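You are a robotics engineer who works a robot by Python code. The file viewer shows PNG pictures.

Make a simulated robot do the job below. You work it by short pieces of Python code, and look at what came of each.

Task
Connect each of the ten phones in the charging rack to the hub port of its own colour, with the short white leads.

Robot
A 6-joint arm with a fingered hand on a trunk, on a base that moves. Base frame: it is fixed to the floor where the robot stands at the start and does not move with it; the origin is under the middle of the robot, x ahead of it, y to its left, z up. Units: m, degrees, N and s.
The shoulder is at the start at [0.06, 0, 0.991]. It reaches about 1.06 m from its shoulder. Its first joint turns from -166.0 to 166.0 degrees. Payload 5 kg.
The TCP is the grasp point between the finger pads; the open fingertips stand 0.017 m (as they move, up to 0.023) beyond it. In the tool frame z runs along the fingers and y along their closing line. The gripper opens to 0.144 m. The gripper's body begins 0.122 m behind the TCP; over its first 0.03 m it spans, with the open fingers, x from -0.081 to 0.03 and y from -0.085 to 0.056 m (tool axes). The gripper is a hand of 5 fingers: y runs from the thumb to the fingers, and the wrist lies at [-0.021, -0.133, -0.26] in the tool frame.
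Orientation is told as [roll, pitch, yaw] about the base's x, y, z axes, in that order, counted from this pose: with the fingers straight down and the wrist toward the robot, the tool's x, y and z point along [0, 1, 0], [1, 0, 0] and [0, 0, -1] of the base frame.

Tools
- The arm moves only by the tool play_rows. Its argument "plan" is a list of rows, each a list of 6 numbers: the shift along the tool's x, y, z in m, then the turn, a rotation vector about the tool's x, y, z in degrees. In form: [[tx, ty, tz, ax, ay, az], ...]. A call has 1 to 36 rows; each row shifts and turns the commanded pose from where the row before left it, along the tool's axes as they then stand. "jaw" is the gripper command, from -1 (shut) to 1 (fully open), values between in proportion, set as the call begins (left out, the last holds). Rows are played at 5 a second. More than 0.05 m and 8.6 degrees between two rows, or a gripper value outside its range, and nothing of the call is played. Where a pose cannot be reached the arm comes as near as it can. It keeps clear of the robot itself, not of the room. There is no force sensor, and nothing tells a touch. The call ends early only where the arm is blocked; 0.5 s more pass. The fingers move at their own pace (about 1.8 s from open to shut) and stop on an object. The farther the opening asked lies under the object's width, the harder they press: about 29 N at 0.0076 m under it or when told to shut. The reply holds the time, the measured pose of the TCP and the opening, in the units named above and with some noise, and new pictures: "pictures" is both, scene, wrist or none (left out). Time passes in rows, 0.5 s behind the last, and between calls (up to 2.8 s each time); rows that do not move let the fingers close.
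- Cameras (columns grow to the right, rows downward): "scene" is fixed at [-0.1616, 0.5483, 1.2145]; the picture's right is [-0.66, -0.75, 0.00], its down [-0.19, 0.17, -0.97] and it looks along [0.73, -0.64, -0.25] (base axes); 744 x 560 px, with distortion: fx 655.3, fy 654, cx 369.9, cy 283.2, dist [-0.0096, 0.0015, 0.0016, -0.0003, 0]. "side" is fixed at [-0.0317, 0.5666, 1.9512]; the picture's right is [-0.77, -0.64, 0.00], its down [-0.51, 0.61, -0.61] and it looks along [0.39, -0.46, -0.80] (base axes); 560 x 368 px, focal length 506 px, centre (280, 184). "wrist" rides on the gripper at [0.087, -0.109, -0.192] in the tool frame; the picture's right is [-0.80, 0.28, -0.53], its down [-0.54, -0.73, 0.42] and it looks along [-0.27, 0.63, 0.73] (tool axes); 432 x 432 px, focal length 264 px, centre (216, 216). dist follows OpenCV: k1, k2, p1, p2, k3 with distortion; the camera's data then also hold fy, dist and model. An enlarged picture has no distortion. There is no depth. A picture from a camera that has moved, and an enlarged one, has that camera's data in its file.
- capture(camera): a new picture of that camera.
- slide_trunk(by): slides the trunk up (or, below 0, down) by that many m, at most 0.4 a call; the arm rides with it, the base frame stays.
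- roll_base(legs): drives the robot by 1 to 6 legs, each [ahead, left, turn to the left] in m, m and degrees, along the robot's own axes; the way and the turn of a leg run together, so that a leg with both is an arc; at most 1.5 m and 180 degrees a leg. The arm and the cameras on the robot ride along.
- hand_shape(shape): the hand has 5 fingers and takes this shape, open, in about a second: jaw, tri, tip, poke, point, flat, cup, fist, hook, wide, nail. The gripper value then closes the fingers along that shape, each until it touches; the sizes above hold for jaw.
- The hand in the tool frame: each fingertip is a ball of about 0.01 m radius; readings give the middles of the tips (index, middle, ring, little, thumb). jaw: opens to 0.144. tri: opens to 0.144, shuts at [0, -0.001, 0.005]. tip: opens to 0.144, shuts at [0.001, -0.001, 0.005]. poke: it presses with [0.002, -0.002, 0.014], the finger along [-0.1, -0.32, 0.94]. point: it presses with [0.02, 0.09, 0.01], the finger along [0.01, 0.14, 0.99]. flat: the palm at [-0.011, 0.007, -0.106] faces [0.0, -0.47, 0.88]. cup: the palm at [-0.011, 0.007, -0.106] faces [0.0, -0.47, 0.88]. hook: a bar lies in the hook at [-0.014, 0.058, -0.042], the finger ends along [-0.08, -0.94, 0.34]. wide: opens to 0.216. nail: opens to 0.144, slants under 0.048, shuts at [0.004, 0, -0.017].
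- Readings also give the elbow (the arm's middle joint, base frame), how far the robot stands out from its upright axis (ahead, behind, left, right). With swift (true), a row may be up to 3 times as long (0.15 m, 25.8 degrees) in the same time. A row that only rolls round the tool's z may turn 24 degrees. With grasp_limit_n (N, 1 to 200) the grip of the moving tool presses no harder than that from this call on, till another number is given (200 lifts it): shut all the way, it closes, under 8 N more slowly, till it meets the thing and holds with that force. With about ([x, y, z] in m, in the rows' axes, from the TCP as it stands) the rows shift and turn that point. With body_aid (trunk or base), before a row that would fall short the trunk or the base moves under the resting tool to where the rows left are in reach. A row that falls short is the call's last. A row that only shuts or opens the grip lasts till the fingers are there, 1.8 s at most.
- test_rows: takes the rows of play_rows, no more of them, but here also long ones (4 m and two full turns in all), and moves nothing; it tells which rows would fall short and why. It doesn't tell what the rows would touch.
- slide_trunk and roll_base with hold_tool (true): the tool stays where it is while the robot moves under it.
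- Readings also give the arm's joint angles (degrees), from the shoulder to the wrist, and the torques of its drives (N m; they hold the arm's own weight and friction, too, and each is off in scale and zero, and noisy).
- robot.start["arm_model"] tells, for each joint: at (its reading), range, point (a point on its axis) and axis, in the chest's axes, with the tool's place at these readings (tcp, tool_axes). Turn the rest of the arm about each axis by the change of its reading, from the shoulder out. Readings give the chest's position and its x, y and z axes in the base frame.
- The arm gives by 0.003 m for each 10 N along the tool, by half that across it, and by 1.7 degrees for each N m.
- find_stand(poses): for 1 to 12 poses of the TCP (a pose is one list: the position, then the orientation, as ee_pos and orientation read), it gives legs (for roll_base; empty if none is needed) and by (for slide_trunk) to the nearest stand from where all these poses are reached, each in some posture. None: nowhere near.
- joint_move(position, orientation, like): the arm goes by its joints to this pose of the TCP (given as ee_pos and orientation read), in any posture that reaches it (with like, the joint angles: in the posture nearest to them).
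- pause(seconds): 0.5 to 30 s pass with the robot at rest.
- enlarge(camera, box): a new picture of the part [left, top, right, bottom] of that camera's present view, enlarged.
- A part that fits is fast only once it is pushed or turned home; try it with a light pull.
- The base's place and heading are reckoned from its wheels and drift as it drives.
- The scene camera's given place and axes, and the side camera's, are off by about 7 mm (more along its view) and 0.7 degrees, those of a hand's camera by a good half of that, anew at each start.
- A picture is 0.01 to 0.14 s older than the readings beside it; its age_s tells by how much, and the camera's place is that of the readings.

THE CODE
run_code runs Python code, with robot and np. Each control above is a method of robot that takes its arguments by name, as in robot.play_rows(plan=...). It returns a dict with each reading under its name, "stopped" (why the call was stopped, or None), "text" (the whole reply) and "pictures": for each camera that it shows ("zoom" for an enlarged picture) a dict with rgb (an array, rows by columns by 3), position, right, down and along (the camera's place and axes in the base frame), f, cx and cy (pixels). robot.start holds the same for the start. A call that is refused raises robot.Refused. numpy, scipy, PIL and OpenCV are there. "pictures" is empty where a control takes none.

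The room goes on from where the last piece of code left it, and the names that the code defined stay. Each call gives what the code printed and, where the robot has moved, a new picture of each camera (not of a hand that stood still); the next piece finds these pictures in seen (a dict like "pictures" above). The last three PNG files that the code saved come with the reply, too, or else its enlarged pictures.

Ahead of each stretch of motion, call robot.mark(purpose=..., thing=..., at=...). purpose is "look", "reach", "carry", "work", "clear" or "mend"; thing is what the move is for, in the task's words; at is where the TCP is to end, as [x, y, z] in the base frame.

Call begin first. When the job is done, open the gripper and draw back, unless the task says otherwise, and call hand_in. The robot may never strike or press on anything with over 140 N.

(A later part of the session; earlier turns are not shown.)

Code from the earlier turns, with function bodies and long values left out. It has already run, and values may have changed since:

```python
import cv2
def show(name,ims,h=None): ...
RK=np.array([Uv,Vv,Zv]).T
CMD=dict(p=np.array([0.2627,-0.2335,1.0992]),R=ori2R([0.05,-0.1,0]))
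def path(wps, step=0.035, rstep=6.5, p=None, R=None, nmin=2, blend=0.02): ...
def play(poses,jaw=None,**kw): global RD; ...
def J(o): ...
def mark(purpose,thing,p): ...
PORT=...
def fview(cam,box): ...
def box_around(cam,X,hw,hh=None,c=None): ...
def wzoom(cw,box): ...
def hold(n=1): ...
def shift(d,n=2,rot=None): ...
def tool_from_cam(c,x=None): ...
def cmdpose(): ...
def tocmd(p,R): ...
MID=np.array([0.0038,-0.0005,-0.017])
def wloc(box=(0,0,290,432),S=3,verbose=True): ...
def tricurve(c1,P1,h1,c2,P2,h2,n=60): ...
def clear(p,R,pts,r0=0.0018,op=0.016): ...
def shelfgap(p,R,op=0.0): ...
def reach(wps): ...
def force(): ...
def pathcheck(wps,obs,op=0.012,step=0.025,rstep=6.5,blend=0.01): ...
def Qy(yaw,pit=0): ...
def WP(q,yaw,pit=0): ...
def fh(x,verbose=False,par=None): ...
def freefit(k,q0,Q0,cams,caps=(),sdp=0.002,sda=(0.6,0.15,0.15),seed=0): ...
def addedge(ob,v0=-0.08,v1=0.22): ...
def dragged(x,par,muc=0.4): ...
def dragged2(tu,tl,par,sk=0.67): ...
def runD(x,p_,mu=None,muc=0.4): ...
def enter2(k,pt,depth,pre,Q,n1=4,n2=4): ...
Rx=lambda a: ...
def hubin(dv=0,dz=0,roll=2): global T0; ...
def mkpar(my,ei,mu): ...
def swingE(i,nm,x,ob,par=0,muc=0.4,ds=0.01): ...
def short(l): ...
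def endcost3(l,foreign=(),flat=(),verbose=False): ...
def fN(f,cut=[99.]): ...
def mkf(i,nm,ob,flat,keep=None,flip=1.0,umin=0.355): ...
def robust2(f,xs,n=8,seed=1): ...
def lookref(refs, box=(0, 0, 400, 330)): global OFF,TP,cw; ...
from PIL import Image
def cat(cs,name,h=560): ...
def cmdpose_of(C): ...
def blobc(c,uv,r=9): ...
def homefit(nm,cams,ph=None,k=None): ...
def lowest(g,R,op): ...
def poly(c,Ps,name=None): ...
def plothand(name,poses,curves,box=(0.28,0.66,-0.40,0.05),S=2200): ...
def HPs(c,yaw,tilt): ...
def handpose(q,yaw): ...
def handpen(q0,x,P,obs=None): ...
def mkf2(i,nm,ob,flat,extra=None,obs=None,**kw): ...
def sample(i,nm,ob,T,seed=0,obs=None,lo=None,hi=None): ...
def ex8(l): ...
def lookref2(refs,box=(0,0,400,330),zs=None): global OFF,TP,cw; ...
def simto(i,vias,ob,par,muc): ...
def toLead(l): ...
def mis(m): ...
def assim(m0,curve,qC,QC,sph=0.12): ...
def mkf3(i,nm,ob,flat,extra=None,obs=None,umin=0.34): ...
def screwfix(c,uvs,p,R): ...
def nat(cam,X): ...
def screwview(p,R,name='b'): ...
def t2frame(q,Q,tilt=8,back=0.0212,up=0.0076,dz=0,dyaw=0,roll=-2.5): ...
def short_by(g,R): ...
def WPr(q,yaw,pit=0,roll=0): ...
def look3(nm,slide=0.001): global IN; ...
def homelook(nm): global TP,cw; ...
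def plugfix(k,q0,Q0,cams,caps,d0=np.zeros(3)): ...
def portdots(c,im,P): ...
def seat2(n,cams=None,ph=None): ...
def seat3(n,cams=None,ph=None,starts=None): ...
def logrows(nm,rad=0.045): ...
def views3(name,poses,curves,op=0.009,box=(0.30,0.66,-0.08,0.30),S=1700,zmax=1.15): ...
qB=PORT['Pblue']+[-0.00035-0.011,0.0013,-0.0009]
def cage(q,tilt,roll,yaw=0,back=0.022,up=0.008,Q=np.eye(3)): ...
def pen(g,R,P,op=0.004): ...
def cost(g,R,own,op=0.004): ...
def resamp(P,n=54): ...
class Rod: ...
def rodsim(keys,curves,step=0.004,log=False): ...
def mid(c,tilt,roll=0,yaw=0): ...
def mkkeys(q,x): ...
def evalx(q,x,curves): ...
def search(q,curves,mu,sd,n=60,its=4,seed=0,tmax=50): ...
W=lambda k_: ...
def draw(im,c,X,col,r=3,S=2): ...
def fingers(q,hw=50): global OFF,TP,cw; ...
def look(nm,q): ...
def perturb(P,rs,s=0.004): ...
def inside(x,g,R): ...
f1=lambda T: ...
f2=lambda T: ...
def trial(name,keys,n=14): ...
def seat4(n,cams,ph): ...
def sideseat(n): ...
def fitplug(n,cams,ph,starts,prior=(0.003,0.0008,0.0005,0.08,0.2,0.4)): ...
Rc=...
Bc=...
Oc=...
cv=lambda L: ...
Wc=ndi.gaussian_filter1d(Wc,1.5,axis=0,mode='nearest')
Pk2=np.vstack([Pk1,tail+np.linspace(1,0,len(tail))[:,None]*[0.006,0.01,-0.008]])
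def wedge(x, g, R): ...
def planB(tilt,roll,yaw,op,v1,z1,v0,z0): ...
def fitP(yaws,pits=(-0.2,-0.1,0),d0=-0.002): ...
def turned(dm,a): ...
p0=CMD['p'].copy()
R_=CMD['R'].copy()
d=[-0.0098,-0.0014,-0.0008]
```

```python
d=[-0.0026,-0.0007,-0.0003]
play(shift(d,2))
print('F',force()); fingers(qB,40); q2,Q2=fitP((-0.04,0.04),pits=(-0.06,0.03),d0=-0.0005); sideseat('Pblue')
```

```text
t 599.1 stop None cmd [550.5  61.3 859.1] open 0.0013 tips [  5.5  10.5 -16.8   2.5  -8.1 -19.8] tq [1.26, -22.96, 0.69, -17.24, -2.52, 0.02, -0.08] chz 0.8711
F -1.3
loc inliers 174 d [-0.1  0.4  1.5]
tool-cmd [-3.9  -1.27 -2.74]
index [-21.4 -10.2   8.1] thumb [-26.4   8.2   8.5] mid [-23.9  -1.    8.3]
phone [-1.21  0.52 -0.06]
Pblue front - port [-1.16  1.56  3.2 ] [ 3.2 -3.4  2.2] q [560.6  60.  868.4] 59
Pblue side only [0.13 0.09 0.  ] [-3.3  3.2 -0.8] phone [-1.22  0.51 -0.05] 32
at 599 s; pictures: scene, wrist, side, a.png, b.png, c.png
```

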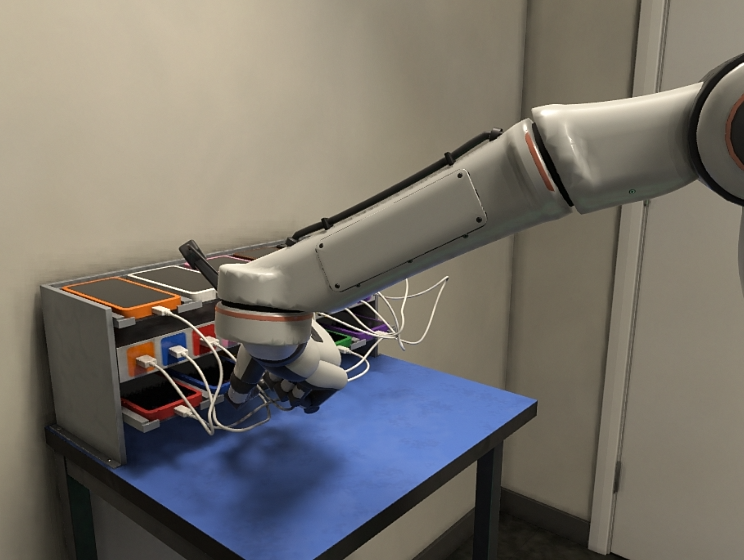

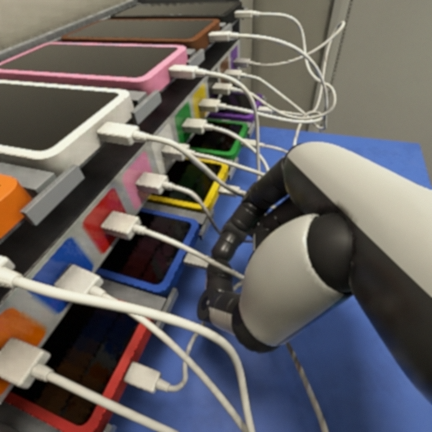

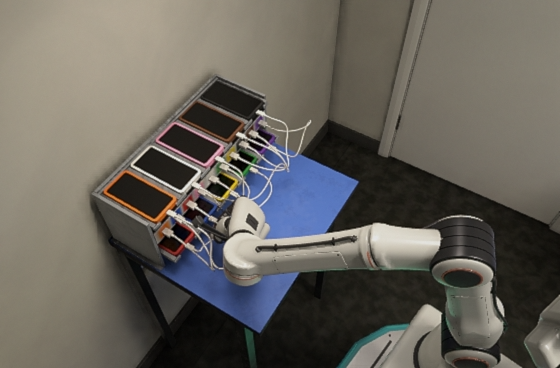

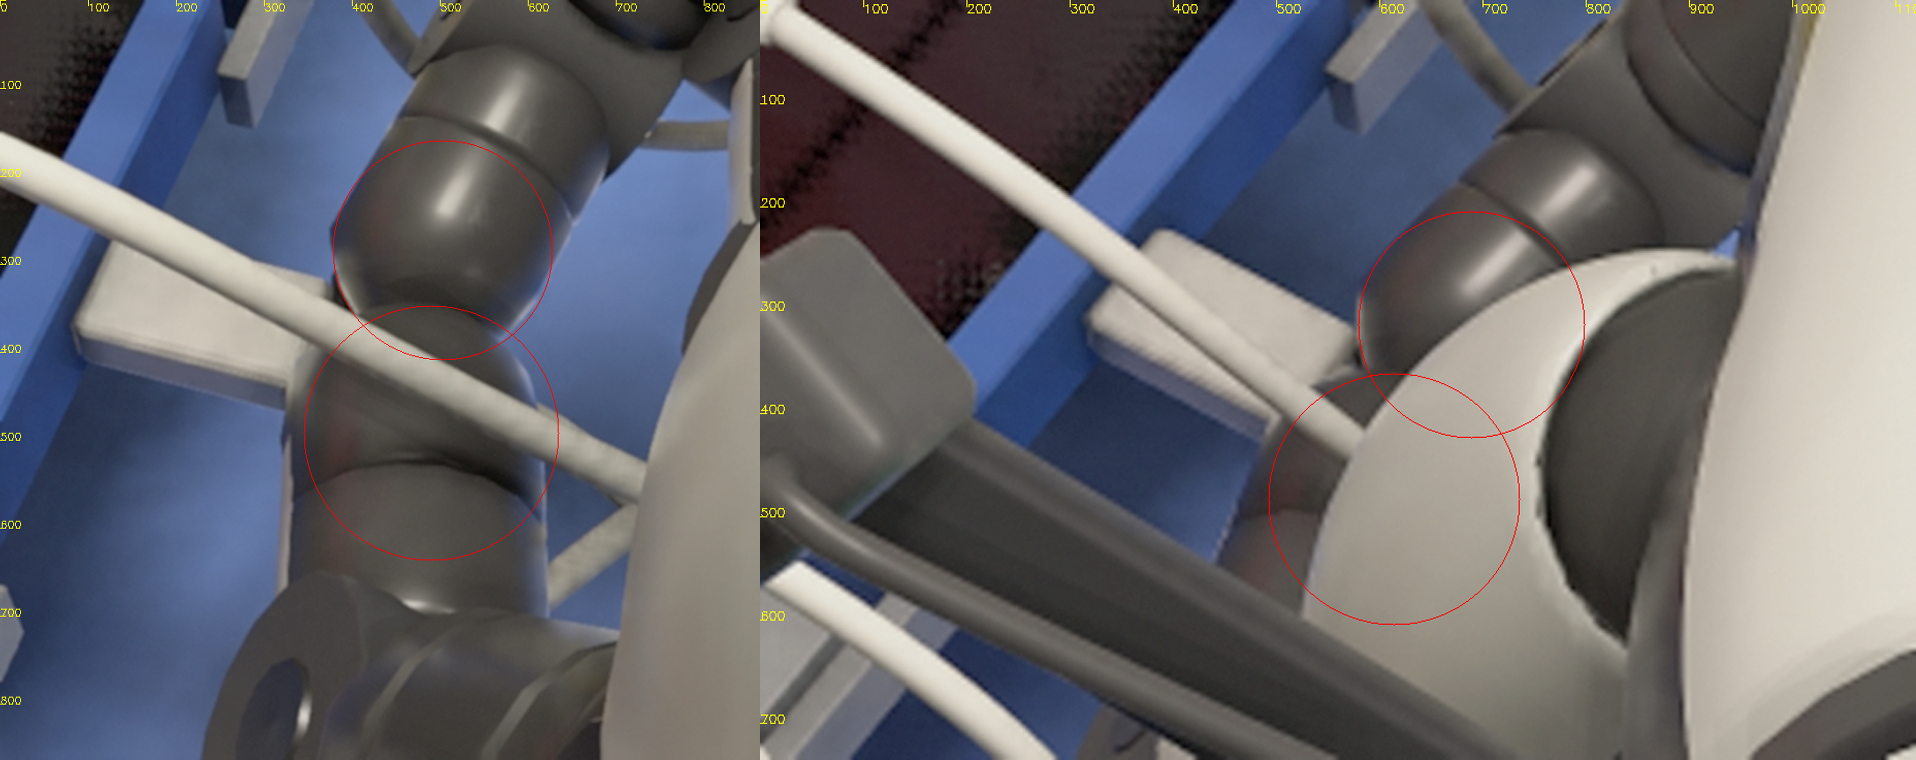

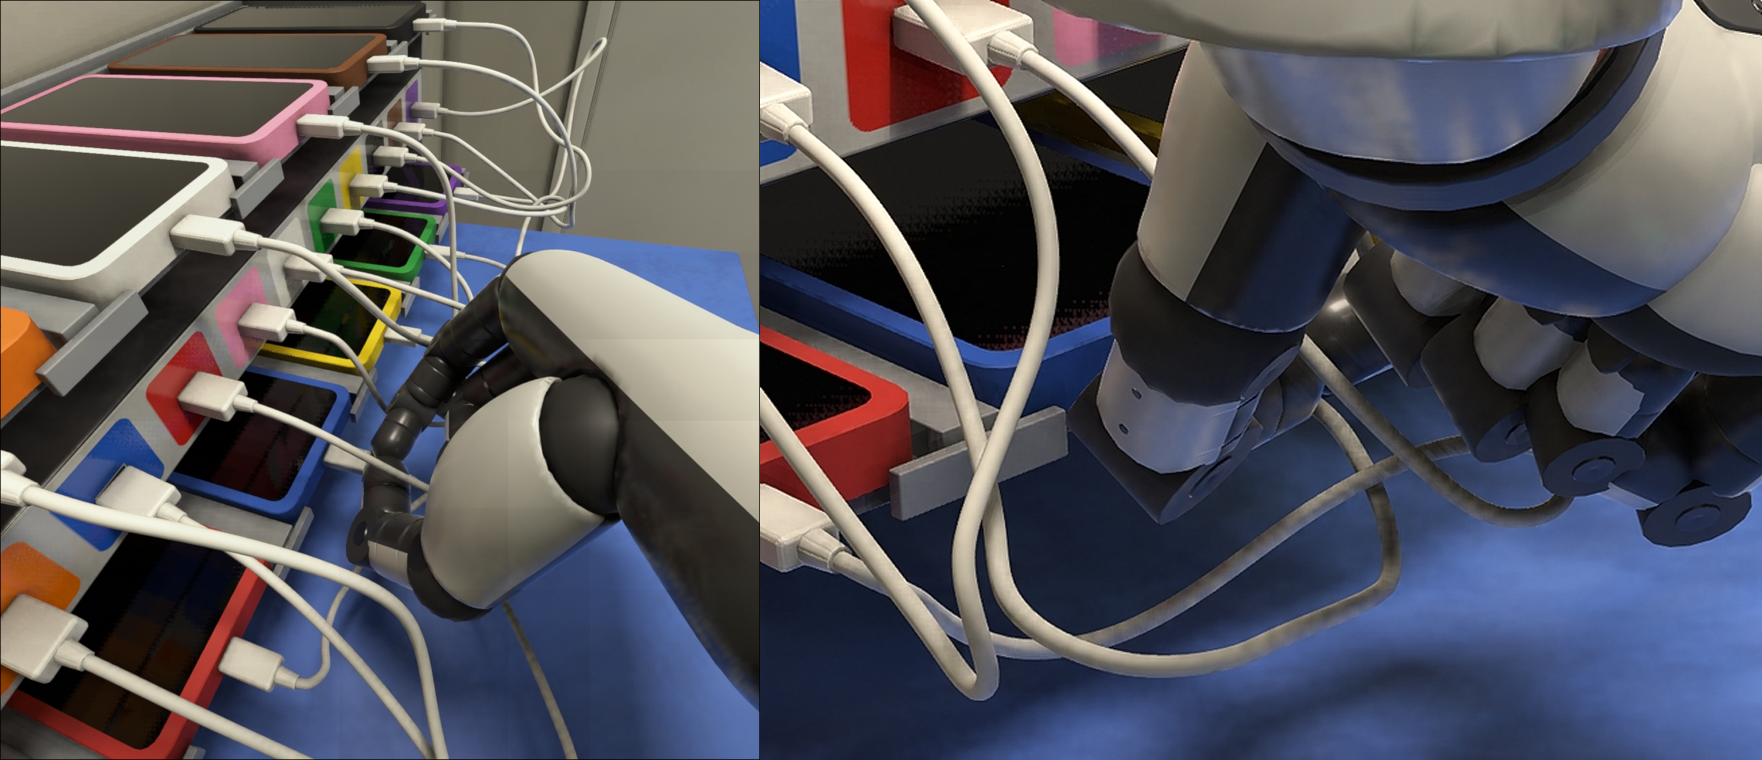

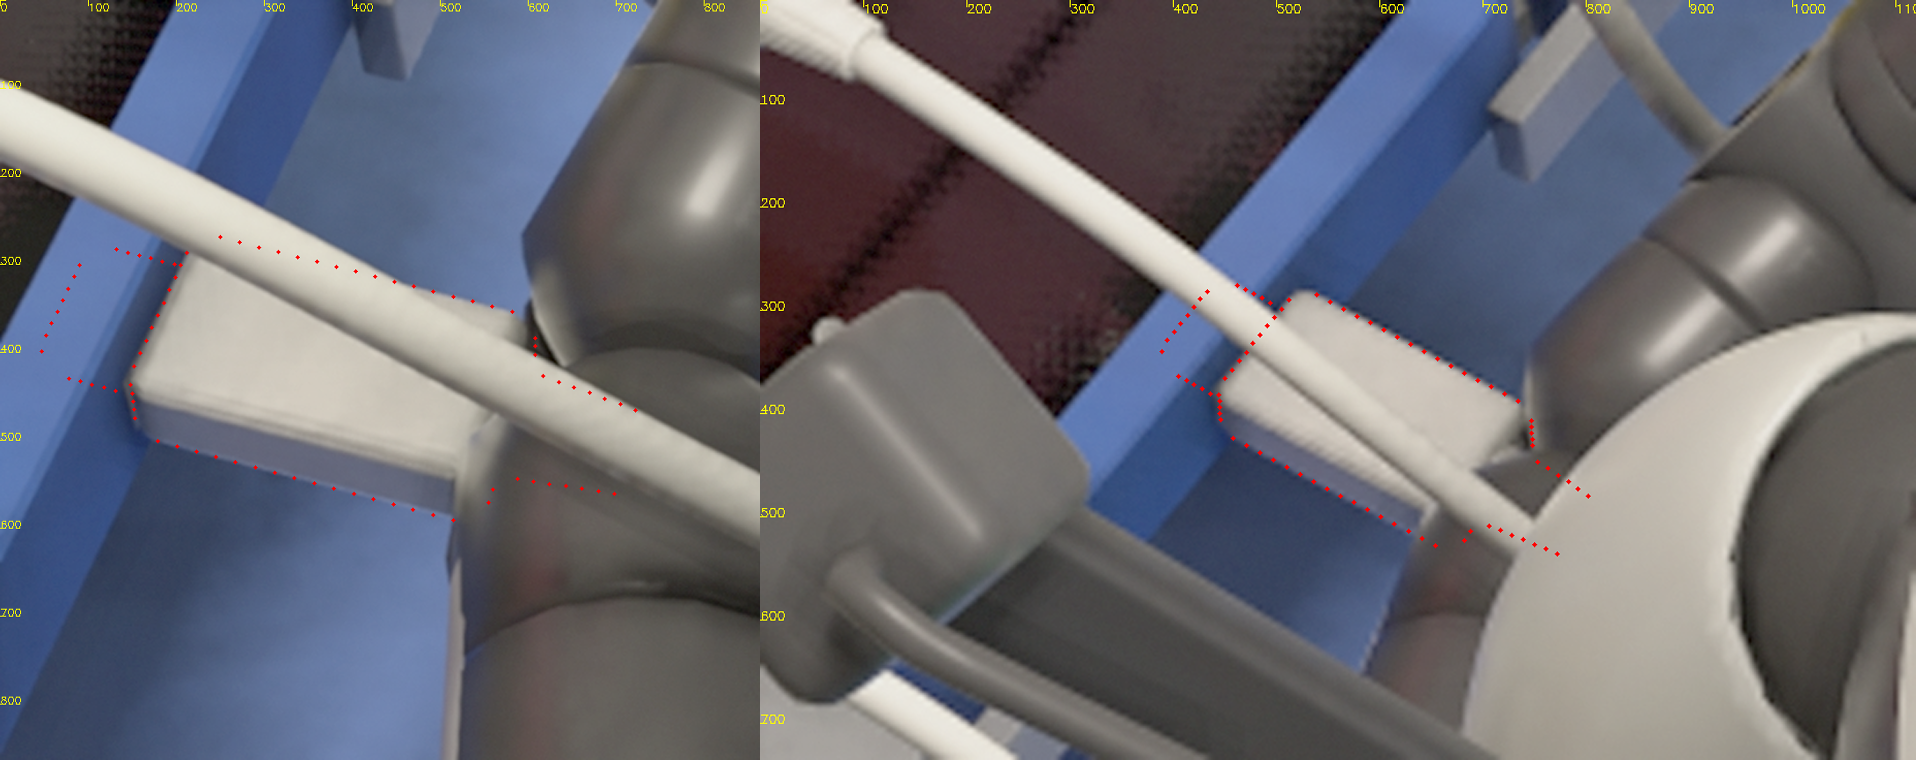

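```python
p0,R0=cmdpose(); m0=p0+R0@MID
wps=[turned(np.array([-0.008,0.006,0.008]),-1),turned(np.array([-0.036,0.012,0.034]),-4)]
mark('clear','white lead\'s plug in the blue phone',tocmd(*wps[-1])[0])
play(hold(3)+path([tocmd(*w) for w in wps],step=0.013,blend=0.006),jaw=J(0.032))
print('F',force())
cw=wloc((0,0,432,432)); TP=tool_from_cam(cw)
show('a',[cw,fview('scene',box_around('scene',np.array([0.5,0.08,0.88]),80))],760)
show('b',[fview('side',box_around('side',np.array([0.52,0.08,0.89]),56))],760)
```

```text
t 601.9 stop None cmd [514.5  72.8 893.1] open 0.0328 tips [  2.7  26.7 -15.8   3.2 -27.  -18.6] tq [0.88, -20.44, 0.29, -17.24, -2.65, -0.32, -0.08] chz 0.8711
F -0.1
loc inliers 181 d [ 0.6 -0.   1. ]
at 602 s; pictures: scene, wrist, side, a.png, b.png
```

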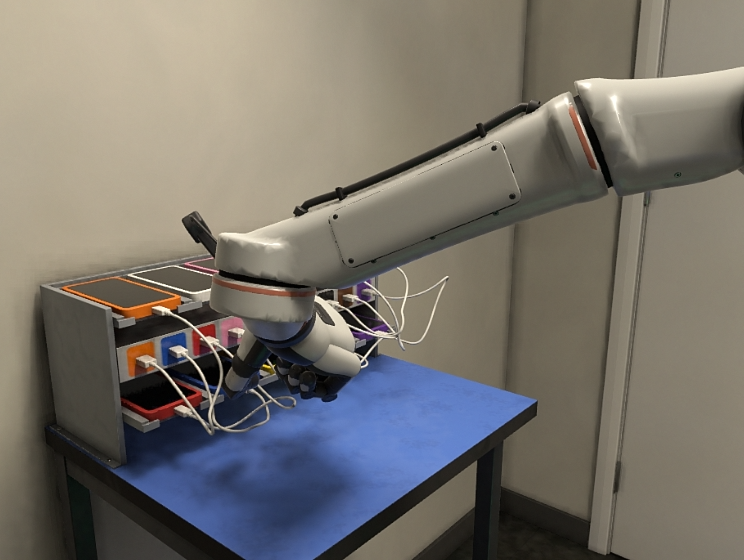

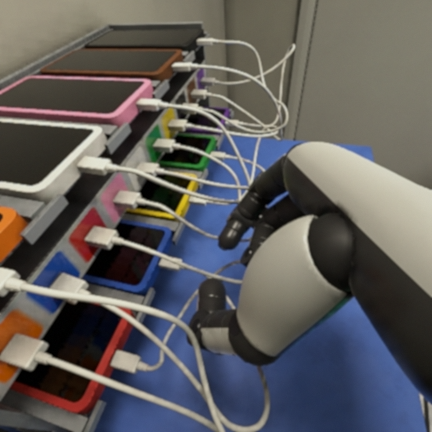

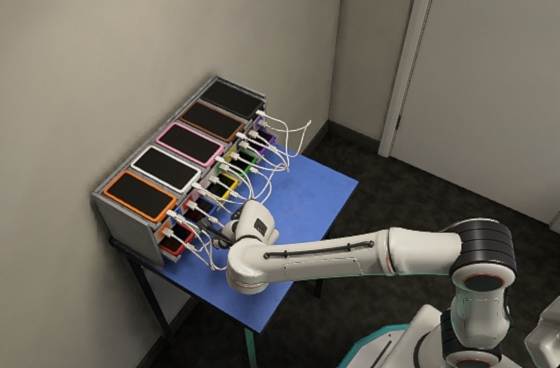

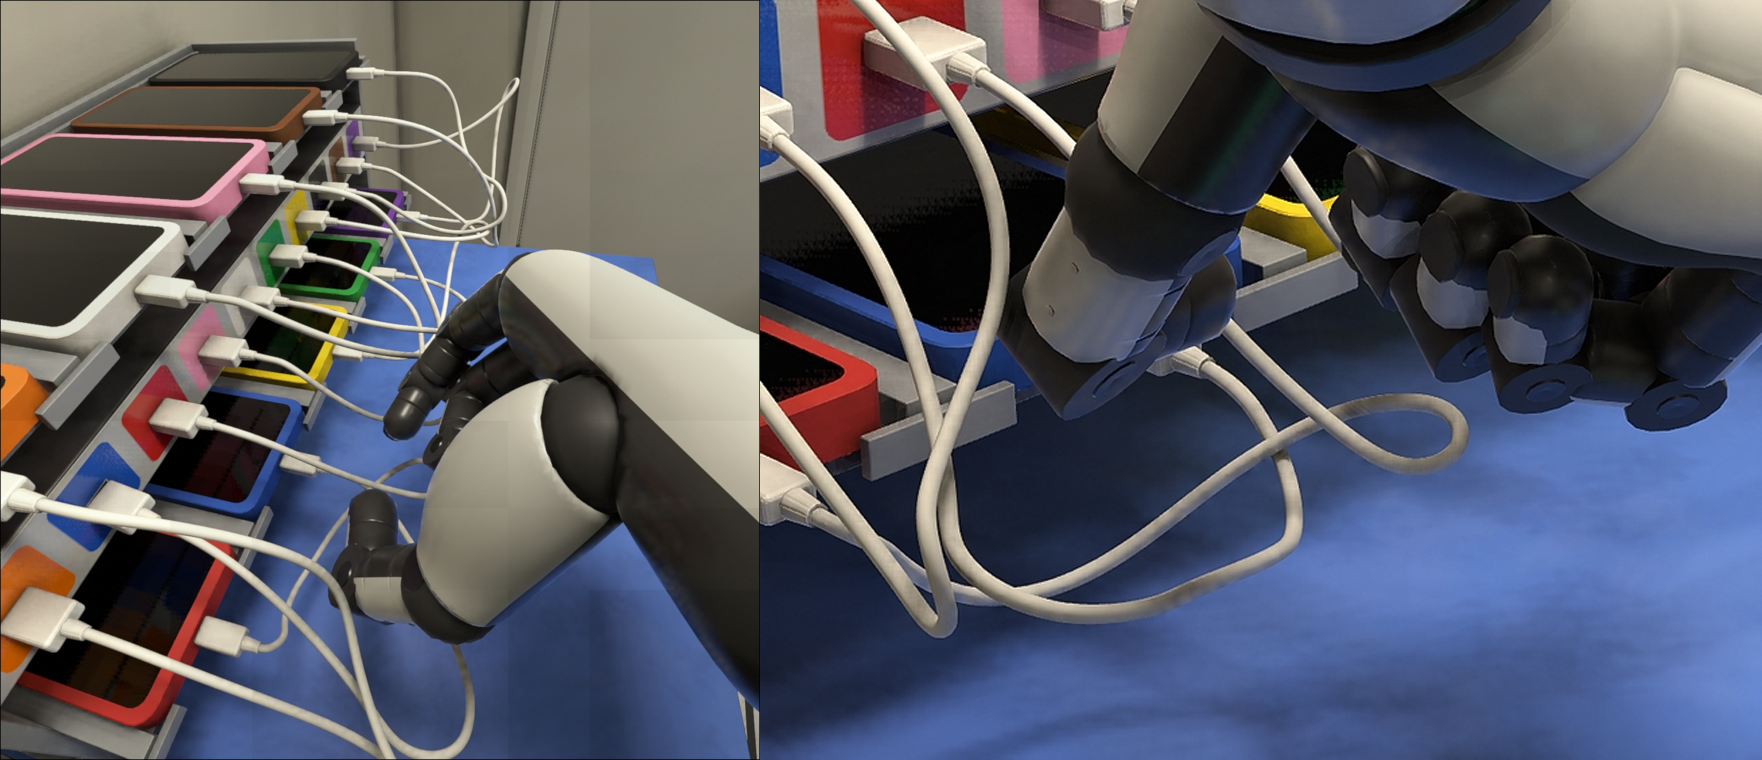

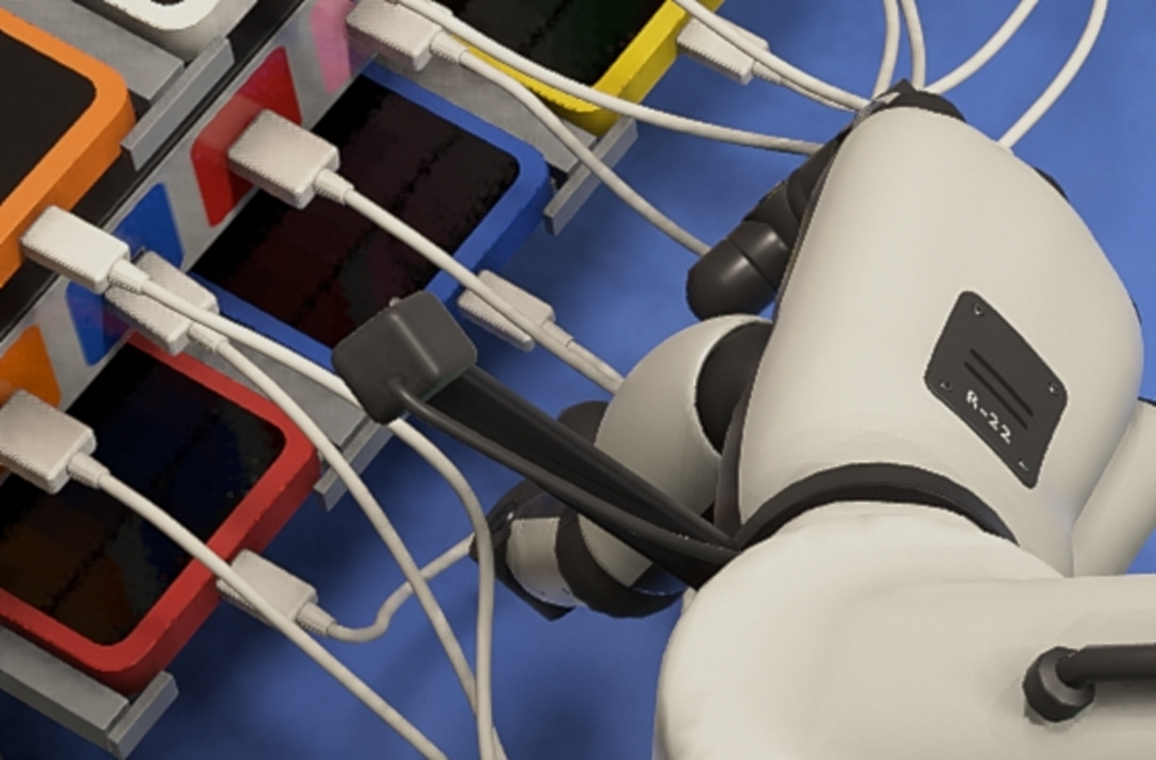

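```python
print(PORT['Hblue'])
c0=PORT['Hblue']-[0.012,0,0]
qH,QH,ims=fitplug('Hblue',[wzoom(cw,box_around('wrist',c0,30)),fview('scene',box_around('scene',c0,26))],np.zeros(3),[[-0.001,v,0,0,p,y] for v in (0,0.001) for p in (-0.1,0) for y in (-0.05,-0.15)]); show('b',ims,600)
cH=qH-QH[:,0]*0.0235; print(cH)
Bc3=Bc+np.sin(np.pi*np.linspace(0,1,len(Bc)))[:,None]**2*[0.0,-0.012,0.0]; Bc3[:12]+=np.linspace(1,0,12)[:,None]*[0,-0.012,0]
CH=[Rc,Bc3[:-6],Oc,Pk2,Wc]
PLG=np.vstack([PORT[n]-np.array([[x,y,0]]) for n in ('Porange','Pwhite','Horange','Hred') for x in np.arange(0,0.031,0.003) for y in ((-0.005,0,0.005) if x<0.022 else (0,))])
def planH(tilt,roll,yaw,op,v1,z1,v0,z0):
    up=0.008*np.cos(np.radians(tilt))**2; c=cH+[0,-0.001,up]; ch=np.array([0.5835,PORT['Hblue'][1],0.925+up])
    P_=lambda p,y,o:(*mid(p,tilt,roll,y),o)
    ent=[P_(c+[-0.125,v0,z0],yaw,op),P_(c+[-0.06,v1,z1],yaw,op),P_(c+[-0.015,v1/3,0.008],yaw,op)]
    return ent+[P_(c,yaw,op),P_(c,yaw,0),P_(ch,yaw,0),P_(ch+[-0.002,0,0],yaw,0),P_(ch+[-0.002,0,0],yaw,op)]+ent[::-1]
for tilt in (25,35,45,55):
  for roll in (-6,4):
    for op,v1,z1,v0,z0 in ((0.026,0.012,0.025,0.012,0.04),(0.034,0.008,0.035,0.008,0.06)):
        keys=planH(tilt,roll,0,op,v1,z1,v0,z0)
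        mx,mF,sn,hits=rodsim(keys,CH,step=0.004)
        print(tilt,roll,op,np.round(mx*1e3).astype(int),np.round(mF,1),[''.join(sorted(h)) for h in hits],'wedge',[max(wedge(sn[j][i],*keys[j+1][:2]) for j in (1,2,4,6,7)) for i in range(5)],'crook',inside(sn[4][2],*keys[5][:2]),'end',max(round(np.abs(a-resamp(b)).max()*1e3) for a,b in zip(sn[-1],CH)),'rack',min(min(shelfgap(*k_).values()) for k_ in keys),'plugs',min(min(clear(k_[0],k_[1],PLG,r0=0.0035,op=k_[2]).values()) for k_ in keys))
```

```text
[0.6159 0.1254 0.925 ]
Hblue front - port [-0.91  0.52 -0.12] [-0.1 -1.6 -6. ] q [604.1 127.1 924.6] 104
[0.5807 0.1295 0.9239]
25 -6 0.026 [ 0  0 12  0  0] [0. 0. 1. 0. 0.] ['', '', 'mrt', '', 'i'] wedge [0, 0, 0, 0, 0] crook 0 end 0 rack 16.1 plugs -4.9
25 -6 0.034 [ 0  0 12  0  2] [0.  0.  1.1 0.  0.9] ['', '', 'mrt', '', 'i'] wedge [0, 0, 0, 0, 0] crook 0 end 0 rack 15.1 plugs -5.8
25 4 0.026 [ 0  0  6  0 14] [0.  0.  0.1 0.  5. ] ['', '', 'r', '', 'i'] wedge [0, 0, 0, 0, 0] crook 0 end 0 rack 16.6 plugs -0.9
25 4 0.034 [ 0  0  6  0 17] [0.  0.  0.2 0.  5.8] ['', '', 'r', '', 'i'] wedge [0, 0, 0, 0, 0] crook 0 end 0 rack 15.4 plugs -2.0
35 -6 0.026 [ 0  0 14  0  2] [0.  0.  2.2 0.  0.8] ['', '', 'mrt', '', 'i'] wedge [0, 0, 0, 0, 0] crook 0 end 0 rack 17.7 plugs -4.8
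35 -6 0.034 [ 0  0 14  0  6] [0.  0.  2.1 0.  1.6] ['', '', 'mrt', '', 'i'] wedge [0, 0, 0, 0, 0] crook 0 end 0 rack 16.7 plugs -5.6
35 4 0.026 [ 0  0  9  0 18] [0.  0.  0.2 0.  3.4] ['', '', 'mr', '', 'i'] wedge [0, 0, 0, 0, 0] crook 0 end 0 rack 18.0 plugs -1.8
35 4 0.034 [ 0  0  9  0 20] [0.  0.  0.2 0.  3.8] ['', '', 'r', '', 'i'] wedge [0, 0, 0, 0, 0] crook 0 end 0 rack 16.9 plugs -2.9
45 -6 0.026 [ 0  0 15  0  1] [0.  0.  4.6 0.  0.1] ['', '', 'mrt', '', 'i'] wedge [0, 0, 0, 0, 0] crook 0 end 0 rack 19.0 plugs -4.4
45 -6 0.034 [ 0  0 15  0  3] [0.  0.  4.6 0.  0.4] ['', '', 'mrt', '', 'i'] wedge [0, 0, 0, 0, 0] crook 0 end 0 rack 17.9 plugs -5.3
45 4 0.026 [ 0  0 11  0 10] [0.  0.  0.3 0.  0.8] ['', '', 'mrt', '', 'i'] wedge [0, 0, 0, 0, 0] crook 0 end 0 rack 19.2 plugs -2.7
45 4 0.034 [ 0  0 11  0 11] [0.  0.  0.3 0.  0.9] ['', '', 'rt', '', 'i'] wedge [0, 0, 0, 0, 0] crook 0 end 0 rack 18.1 plugs -3.8
55 -6 0.026 [ 0  0 17  0  0] [0.  0.  7.5 0.  0. ] ['', '', 'mrt', '', ''] wedge [0, 0, 0, 0, 0] crook 0 end 0 rack 19.9 plugs -3.8
55 -6 0.034 [ 0  0 15  0  0] [0.  0.  7.7 0.  0. ] ['', '', 'lmrt', '', ''] wedge [0, 0, 0, 0, 0] crook 0 end 0 rack 18.9 plugs -4.7
55 4 0.026 [ 0  0 10  0  2] [0.  0.  1.9 0.  0.1] ['', '', 'mrt', '', 'i'] wedge [0, 0, 0, 0, 0] crook 0 end 0 rack 20.0 plugs -3.4
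55 4 0.034 [0 0 9 0 3] [0.  0.  1.9 0.  0.2] ['', '', 'mrt', '', 'i'] wedge [0, 0, 0, 0, 0] crook 0 end 0 rack 18.9 plugs -4.5
at 602 s; pictures: b.png
```

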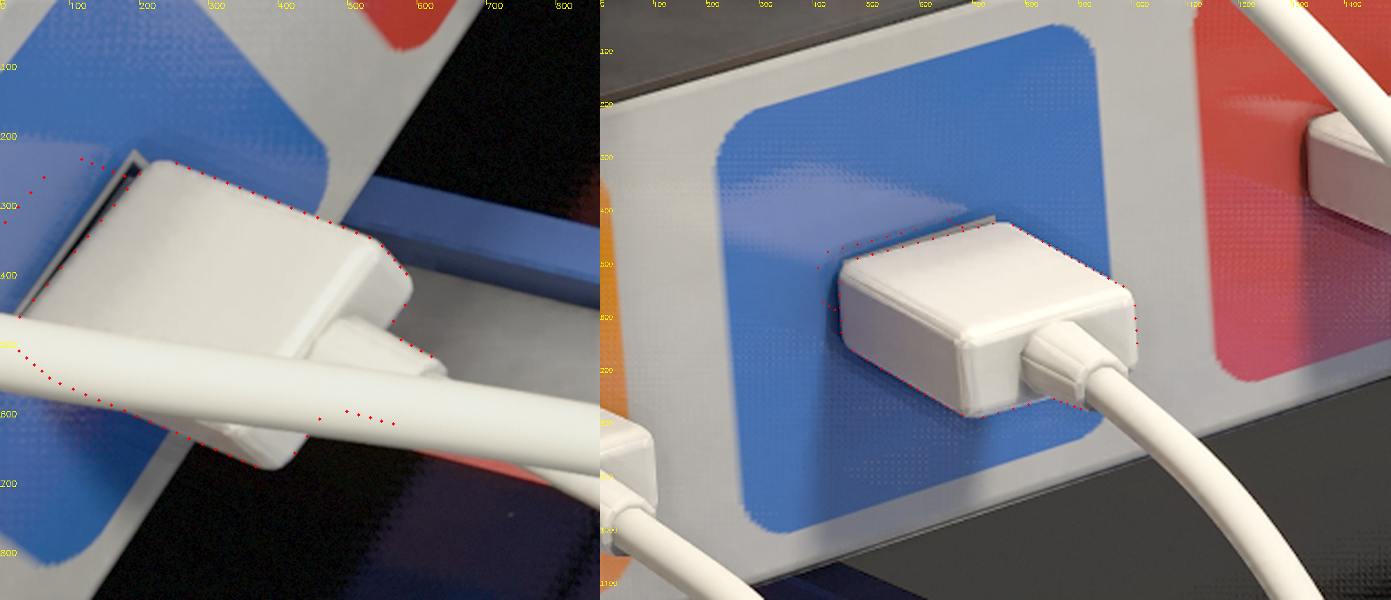

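```python
PL={n:np.vstack([PORT[n]-np.array([[x,y,0]]) for x in np.arange(0,0.036,0.002) for y in ((-0.005,0,0.005) if x<0.021 else (0,))]) for n in ('Porange','Pwhite','Horange','Hred')}
for tilt in (32,38,44):
  for roll in (4,8):
    for yaw in (0,4):
        keys=planH(tilt,roll,yaw,0.022,0.012,0.028,0.012,0.045)
        mx,mF,sn,hits=rodsim(keys,CH,step=0.004)
        print(tilt,roll,yaw,np.round(mx*1e3).astype(int),np.round(mF,1),[''.join(sorted(h)) for h in hits],'wedge',sum(max(wedge(sn[j][i],*keys[j+1][:2]) for j in (1,2,4,6,7)) for i in range(5)),'crook',inside(sn[4][2],*keys[5][:2]),{n:min(min(clear(k_[0],k_[1],X,r0=0.0028,op=k_[2]).values()) for k_ in keys) for n,X in PL.items()})
keys=planH(38,6,3,0.022,0.012,0.028,0.012,0.045); mx,mF,sn,hits=rodsim(keys,CH,step=0.004,log=True)
views3('a',[keys[5][:2]],sn[4],op=0.0)
```

```text
32 4 0 [ 0  0  8  0 17] [0.  0.  0.3 0.  4. ] ['', '', 'mr', '', 'i'] wedge 0 crook 0 {'Porange': 12.4, 'Pwhite': 4.8, 'Horange': -2.8, 'Hred': 2.6}
32 4 4 [ 0  0  3  0 20] [0.  0.  0.1 0.  5.7] ['', '', 'r', '', 'i'] wedge 0 crook 0 {'Porange': 13.6, 'Pwhite': 0.9, 'Horange': -1.1, 'Hred': 1.9}
32 8 0 [ 0  0  7  0 25] [0.  0.  0.1 0.  5. ] ['', '', 'r', '', 'i'] wedge 0 crook 0 {'Porange': 9.7, 'Pwhite': 5.5, 'Horange': -0.6, 'Hred': 0.3}
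32 8 4 [ 0  0  2  0 29] [0.  0.  0.1 0.  7.1] ['', '', 'r', '', 'i'] wedge 0 crook 0 {'Porange': 11.3, 'Pwhite': 1.9, 'Horange': 0.8, 'Hred': -0.6}
38 4 0 [ 0  0 10  0 15] [0.  0.  0.3 0.  2.1] ['', '', 'mr', '', 'i'] wedge 0 crook 0 {'Porange': 17.1, 'Pwhite': 10.4, 'Horange': -3.6, 'Hred': 1.9}
38 4 4 [ 0  0  4  0 22] [0.  0.  0.1 0.  4.1] ['', '', 'r', '', 'i'] wedge 0 crook 0 {'Porange': 18.5, 'Pwhite': 6.8, 'Horange': -1.7, 'Hred': 1.0}
38 8 0 [ 0  0  8  0 20] [0.  0.  0.2 0.  2.4] ['', '', 'mr', '', 'i'] wedge 0 crook 0 {'Porange': 14.5, 'Pwhite': 11.9, 'Horange': -1.6, 'Hred': -0.3}
38 8 4 [ 0  0  3  0 28] [0.  0.  0.1 0.  4.4] ['', '', 'r', '', 'i'] wedge 0 crook 0 {'Porange': 16.1, 'Pwhite': 8.5, 'Horange': 0.1, 'Hred': -1.6}
44 4 0 [ 0  0 10  0 10] [0.  0.  0.2 0.  0.8] ['', '', 'mrt', '', 'i'] wedge 0 crook 0 {'Porange': 22.3, 'Pwhite': 16.2, 'Horange': -4.5, 'Hred': 1.2}
44 4 4 [ 0  0  5  0 18] [0.  0.  0.5 0.  1.8] ['', '', 'rt', '', 'i'] wedge 0 crook 0 {'Porange': 23.6, 'Pwhite': 12.7, 'Horange': -2.3, 'Hred': -0.0}
44 8 0 [ 0  0  9  0 14] [0.  0.  0.2 0.  0.9] ['', '', 'mr', '', 'i'] wedge 0 crook 0 {'Porange': 19.4, 'Pwhite': 18.2, 'Horange': -2.5, 'Hred': -0.9}
44 8 4 [ 0  0  3  0 21] [0.  0.  0.1 0.  1.8] ['', '', 'r', '', 'i'] wedge 0 crook 0 {'Porange': 20.8, 'Pwhite': 15.0, 'Horange': -0.7, 'Hred': -2.5}
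[528 141 941] 0.022 0 0.0  | 0 0.0  | 0 0.0  | 0 0.0  | 0 0.0 
[573 133 921] 0.022 0 0.0  | 0 0.0  | 3 0.1 r | 0 0.0  | 3 0.3 i
[588 129 913] 0.022 0 0.0  | 0 0.0  | 4 0.1 r | 0 0.0  | 15 2.2 i
[588 129 913] 0 0 0.0  | 0 0.0  | 4 0.2 r | 0 0.0  | 11 1.5 i
[591 126 914] 0 0 0.0  | 0 0.0  | 0 0.0  | 0 0.0  | 19 3.5 i
[589 126 914] 0 0 0.0  | 0 0.0  | 0 0.0  | 0 0.0  | 18 2.9 i
[589 126 914] 0.022 0 0.0  | 0 0.0  | 0 0.0  | 0 0.0  | 23 3.7 i
[573 133 921] 0.022 0 0.0  | 0 0.0  | 3 0.1 r | 0 0.0  | 3 0.2 i
[528 141 941] 0.022 0 0.0  | 0 0.0  | 0 0.0  | 0 0.0  | 0 0.0 
[463 141 958] 0.022 0 0.0  | 0 0.0  | 0 0.0  | 0 0.0  | 0 0.0
at 602 s; pictures: a.png
```

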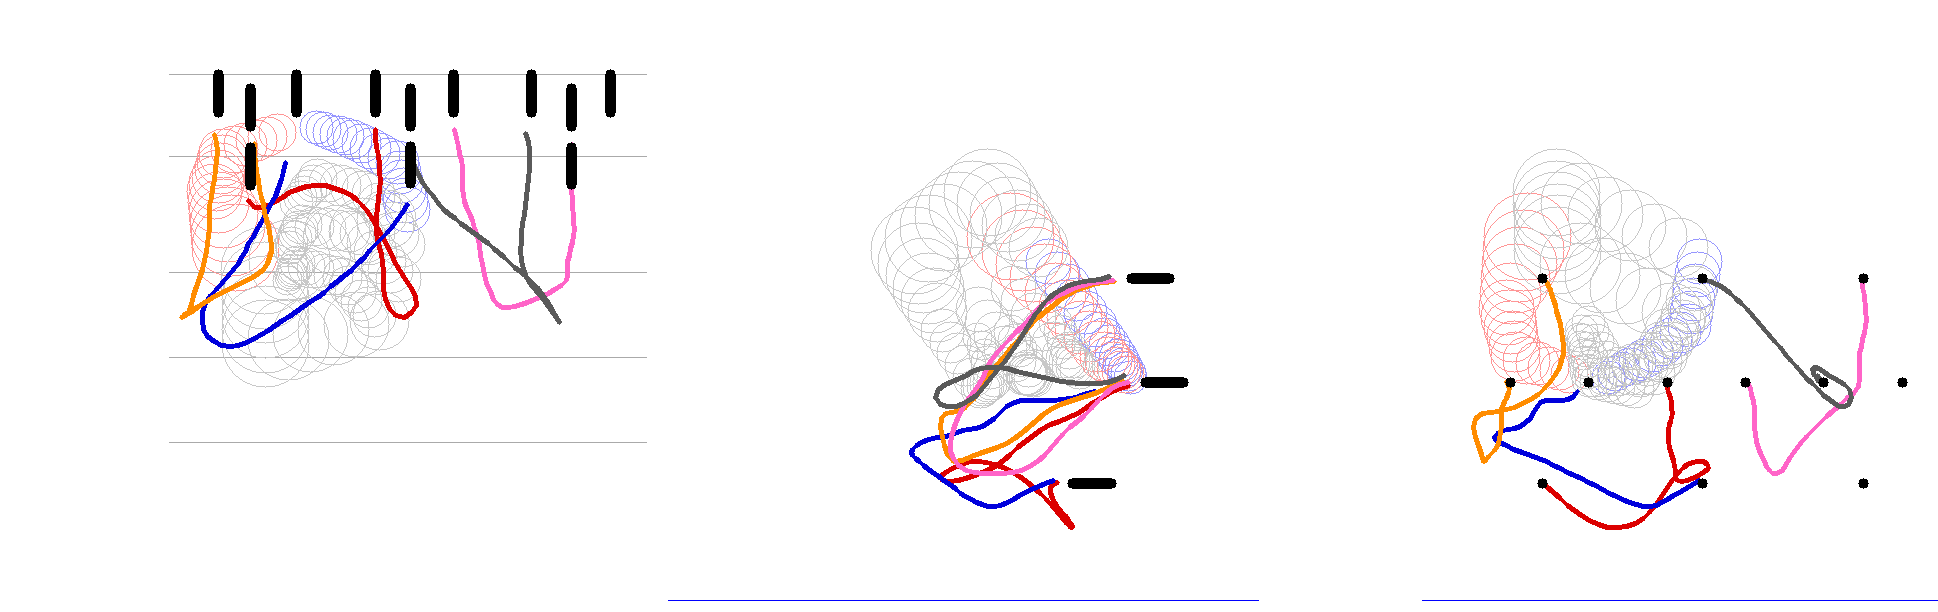

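```python
cS=fview('scene',[130,290,330,440]); cD=fview('side',[140,170,270,280])
Image.fromarray(np.hstack([cv2.resize(poly(cS,[Rc,Bc3,Oc]),(971,736)),poly(cD,[Rc,Bc3,Oc])[:,:1000]])).save('a.png')
tilt,roll,yaw=38,6,1; OFF=np.array([-0.0038,-0.0017,-0.0038])
cHt=cH+[-0.0005,-0.0012,0.0055]
kH=[mid((0.468,0.084,0.945),38,3,-1),mid((0.468,0.138,0.968),tilt,roll,yaw),mid((0.521,0.1405,0.957),tilt,roll,yaw),mid(cHt+[-0.018,0.004,0.009],tilt,roll,yaw)]
wps=[W(x) for x in kH]; print(reach(wps+[W(mid(cHt+[0.012,-0.003,0],tilt,roll,yaw))]))
pp=pathcheck(wps,dict(orange=Oc,blue=Bc3,red=Rc,white=Wc,pink=Pk2),op=0.024,step=0.02,blend=0.015)
```

```text
ok
[501  71 894] -2 orange thu 11 | blue thu 25 | red ind 20 | white ind 5 | pink ind 28 rack 75.8 cam [ 455  183 1102]
[492  74 904] -2 orange thu 14 | blue thu 32 | red ind 29 | white ind 15 | pink ind 38 rack 89.1 cam [ 445  185 1113]
[481  78 917] -2 orange thu 25 | blue thu 45 | red ind 43 | white ind 29 | pink ind 51 rack 105.4 cam [ 433  188 1126]
[473  89 929] -2 orange thu 34 | blue thu 55 | red ind 57 | white ind 42 | pink ind 67 rack 118.1 cam [ 424  196 1139]
[472 108 938] -2 orange thu 33 | blue thu 56 | red ind 70 | white ind 53 | pink ind 86 rack 123.5 cam [ 422  210 1150]
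[474 128 946] -2 orange thu 36 | blue thu 56 | red ind 80 | white ind 62 | pink ind 104 rack 125.4 cam [ 422  225 1160]
[488 136 946] -2 orange thu 28 | blue thu 48 | red ind 75 | white ind 56 | pink ind 107 rack 111.3 cam [ 435  232 1161]
[509 137 942] -2 orange thu 14 | blue thu 35 | red ind 61 | white ind 39 | pink ind 95 rack 90.6 cam [ 457  233 1157]
[529 137 936] -2 orange thu 5 | blue thu 26 | red ind 50 | white ind 24 | pink ind 80 rack 73.1 cam [ 476  233 1151]
[545 134 930] -2 orange mid 5 | blue thu 21 | red ind 38 | white ind 9 | pink ind 67 rack 60.1 cam [ 492  230 1145]
[557 131 924] -2 orange mid 3 | blue thu 17 | red ind 26 | white ind 1 | pink ind 56 rack 48.4 cam [ 505  227 1139]
[566 130 920] -2 orange rin 0 | blue thu 13 | red ind 18 | white ind -2 | pink ind 49 rack 40.5 cam [ 513  226 1135]
at 602 s; pictures: scene, wrist, side, a.png
```

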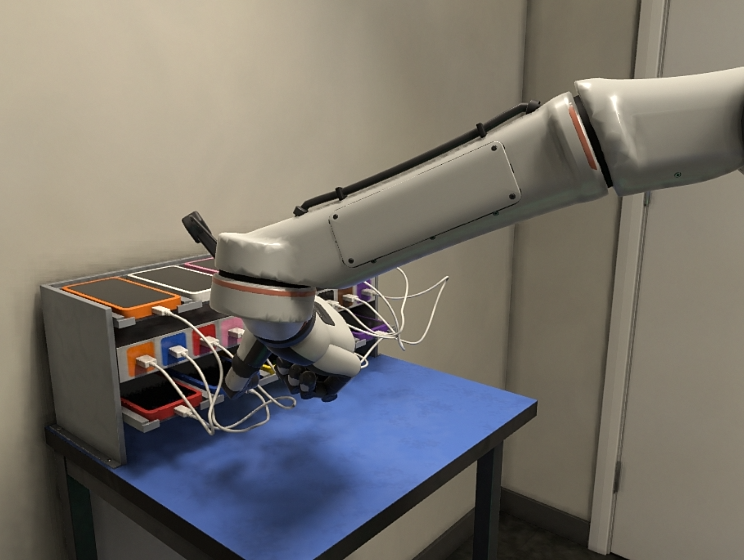

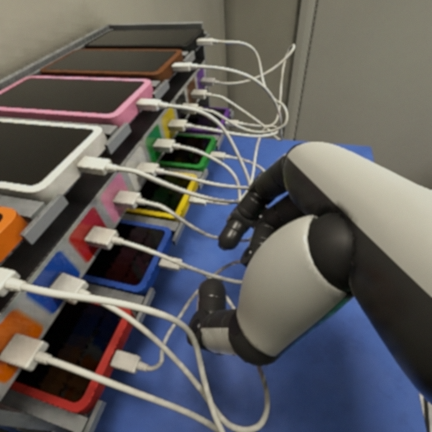

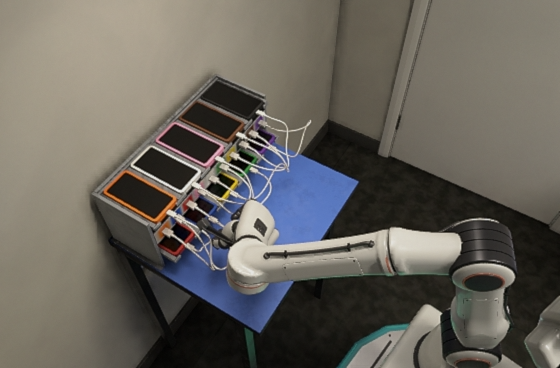

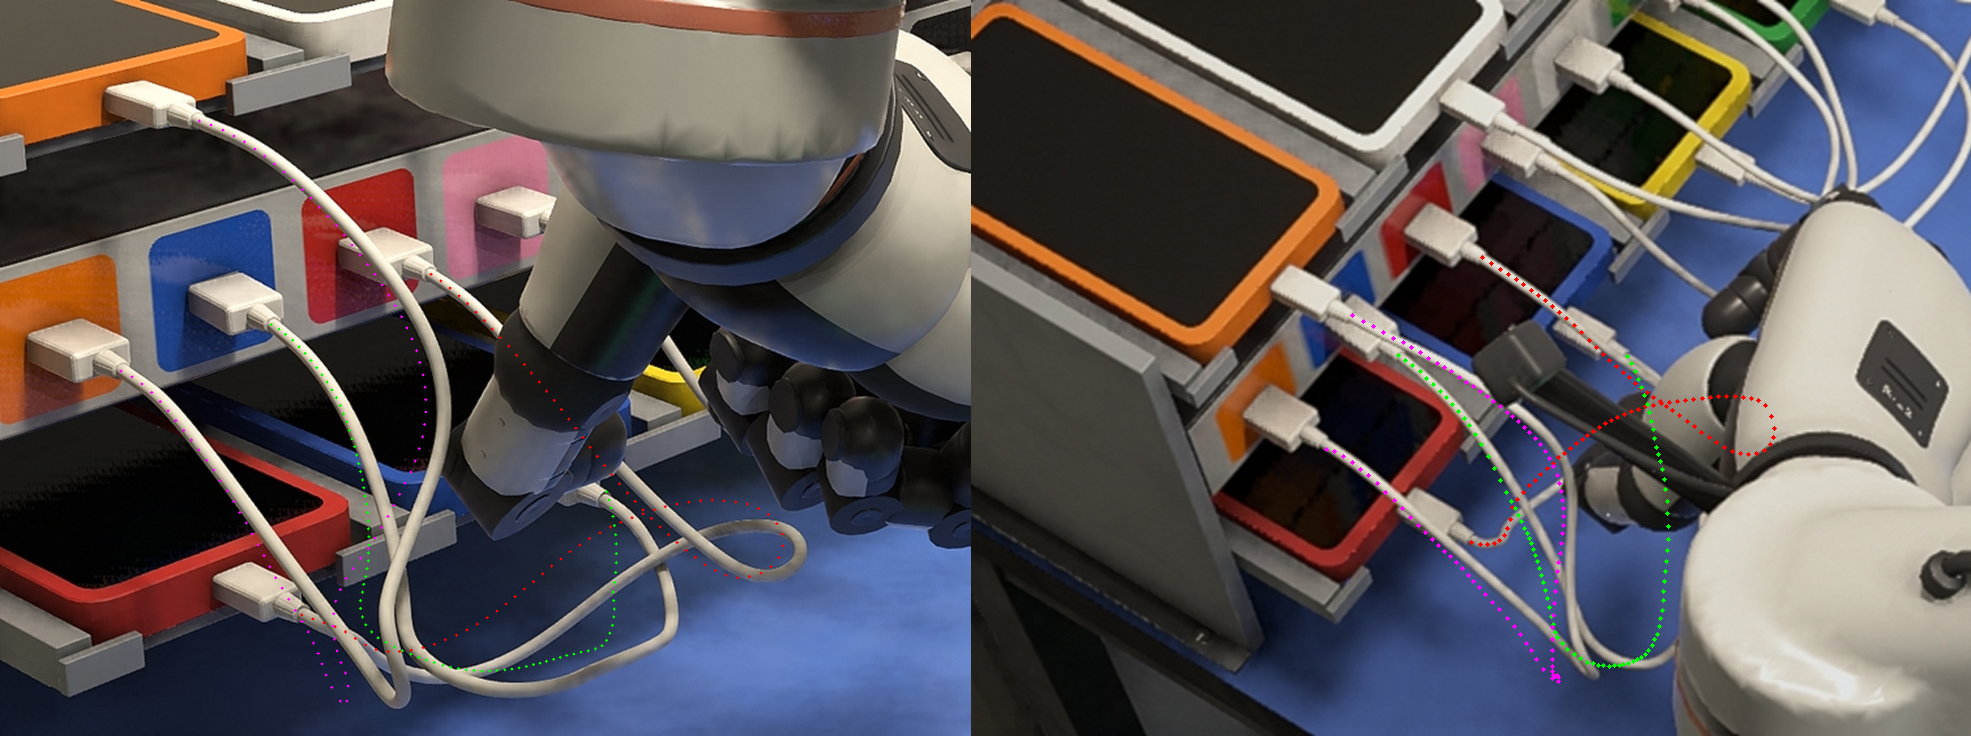

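```python
Oc=tricurve(cS,[(198,120),(250,143),(310,187),(365,240),(410,300),(437,360),(445,420),(435,480),(410,535),(390,580),(388,620),(398,660),(402,690),(394,702),(378,685),(345,635),(300,572),(255,508),(210,448),(165,402),(122,370)],736,cD,[(380,314),(430,342),(490,376),(545,410),(582,445),(598,480),(601,530),(600,580),(603,620),(613,652),(623,675),(600,658),(560,620),(510,573),(460,528),(410,486),(358,447)],736,n=90)
print(np.round(Oc[::4]*1e3).astype(int).tolist())
tilt,roll,yaw=38,6,2
kH=[mid((0.468,0.084,0.945),38,3,-1),mid((0.468,0.134,0.968),tilt,roll,yaw),mid((0.519,0.1365,0.956),tilt,roll,yaw),mid(cHt+[-0.018,0.002,0.008],tilt,roll,yaw)]
ch=np.array([0.5835,0.1254,0.9305])
keys=[(*k_,0.024) for k_ in kH[1:]]+[(*mid(cHt,tilt,roll,yaw),0.012),(*mid(ch,tilt,roll,yaw),0.0)]; keys=keys+keys[-2::-1]
rs=np.random.RandomState(3); bad=0
for tr in range(10):
    cur=[perturb(Oc,rs,0.003)]; mx,mF,sn,hits=rodsim(keys,cur); w=max(wedge(sn[j][0],*keys[j+1][:2]) for j in range(1,6)); cr=inside(sn[3][0],*keys[4][:2]); print(np.round(mx*1e3),np.round(mF,1),hits,w,cr); bad+=(w>0)+(mF[0]>3)
if bad==0:
    wps=[W(x) for x in kH]; assert reach(wps)=='ok'
    mark('mend','white lead\'s plug in the blue hub port (skewed by the same tug)',tocmd(*W(mid(cHt,tilt,roll,yaw)))[0])
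    play(path([tocmd(*w) for w in wps],step=0.018,blend=0.014),jaw=J(0.024))
    fingers(qH,60)
```

```text
[[577, 151, 985], [560, 150, 983], [546, 148, 978], [535, 145, 972], [526, 142, 964], [517, 140, 956], [511, 138, 946], [505, 138, 935], [502, 139, 924], [498, 145, 914], [491, 156, 908], [481, 170, 904], [474, 178, 897], [473, 177, 885], [476, 178, 875], [488, 177, 883], [499, 176, 889], [511, 176, 896], [522, 175, 903], [534, 175, 910], [546, 175, 916], [562, 174, 921], [579, 173, 925]]
[7.] [0.2] [{'r'}] 0 0
[9.] [0.3] [{'r'}] 0 0
[8.] [0.2] [{'r'}] 0 0
[7.] [0.2] [{'r'}] 0 0
[12.] [0.3] [{'r', 'm'}] 0 0
[10.] [0.4] [{'r', 'l', 'm'}] 0 0
[10.] [0.4] [{'r', 'm'}] 0 0
[10.] [0.3] [{'r', 'm'}] 0 0
[4.] [0.1] [{'r'}] 0 0
[6.] [0.1] [{'r'}] 0 0
t 604.9 stop None cmd [573.5 132.8 925.5] open 0.0243 tips [  2.6  22.1 -15.9   2.9 -22.6 -17.9] tq [1.16, -24.96, -0.07, -18.34, -2.84, -0.86, -0.09] chz 0.8711
loc inliers 200 d [ 2.8 -0.6  0.2]
tool-cmd [-3.99 -1.71 -4.19]
index [-41.4 -19.3   9.5] thumb [-44.1  25.2  14. ] mid [-42.7   2.9  11.8]
at 605 s; pictures: scene, wrist, side, a.png, b.png
```

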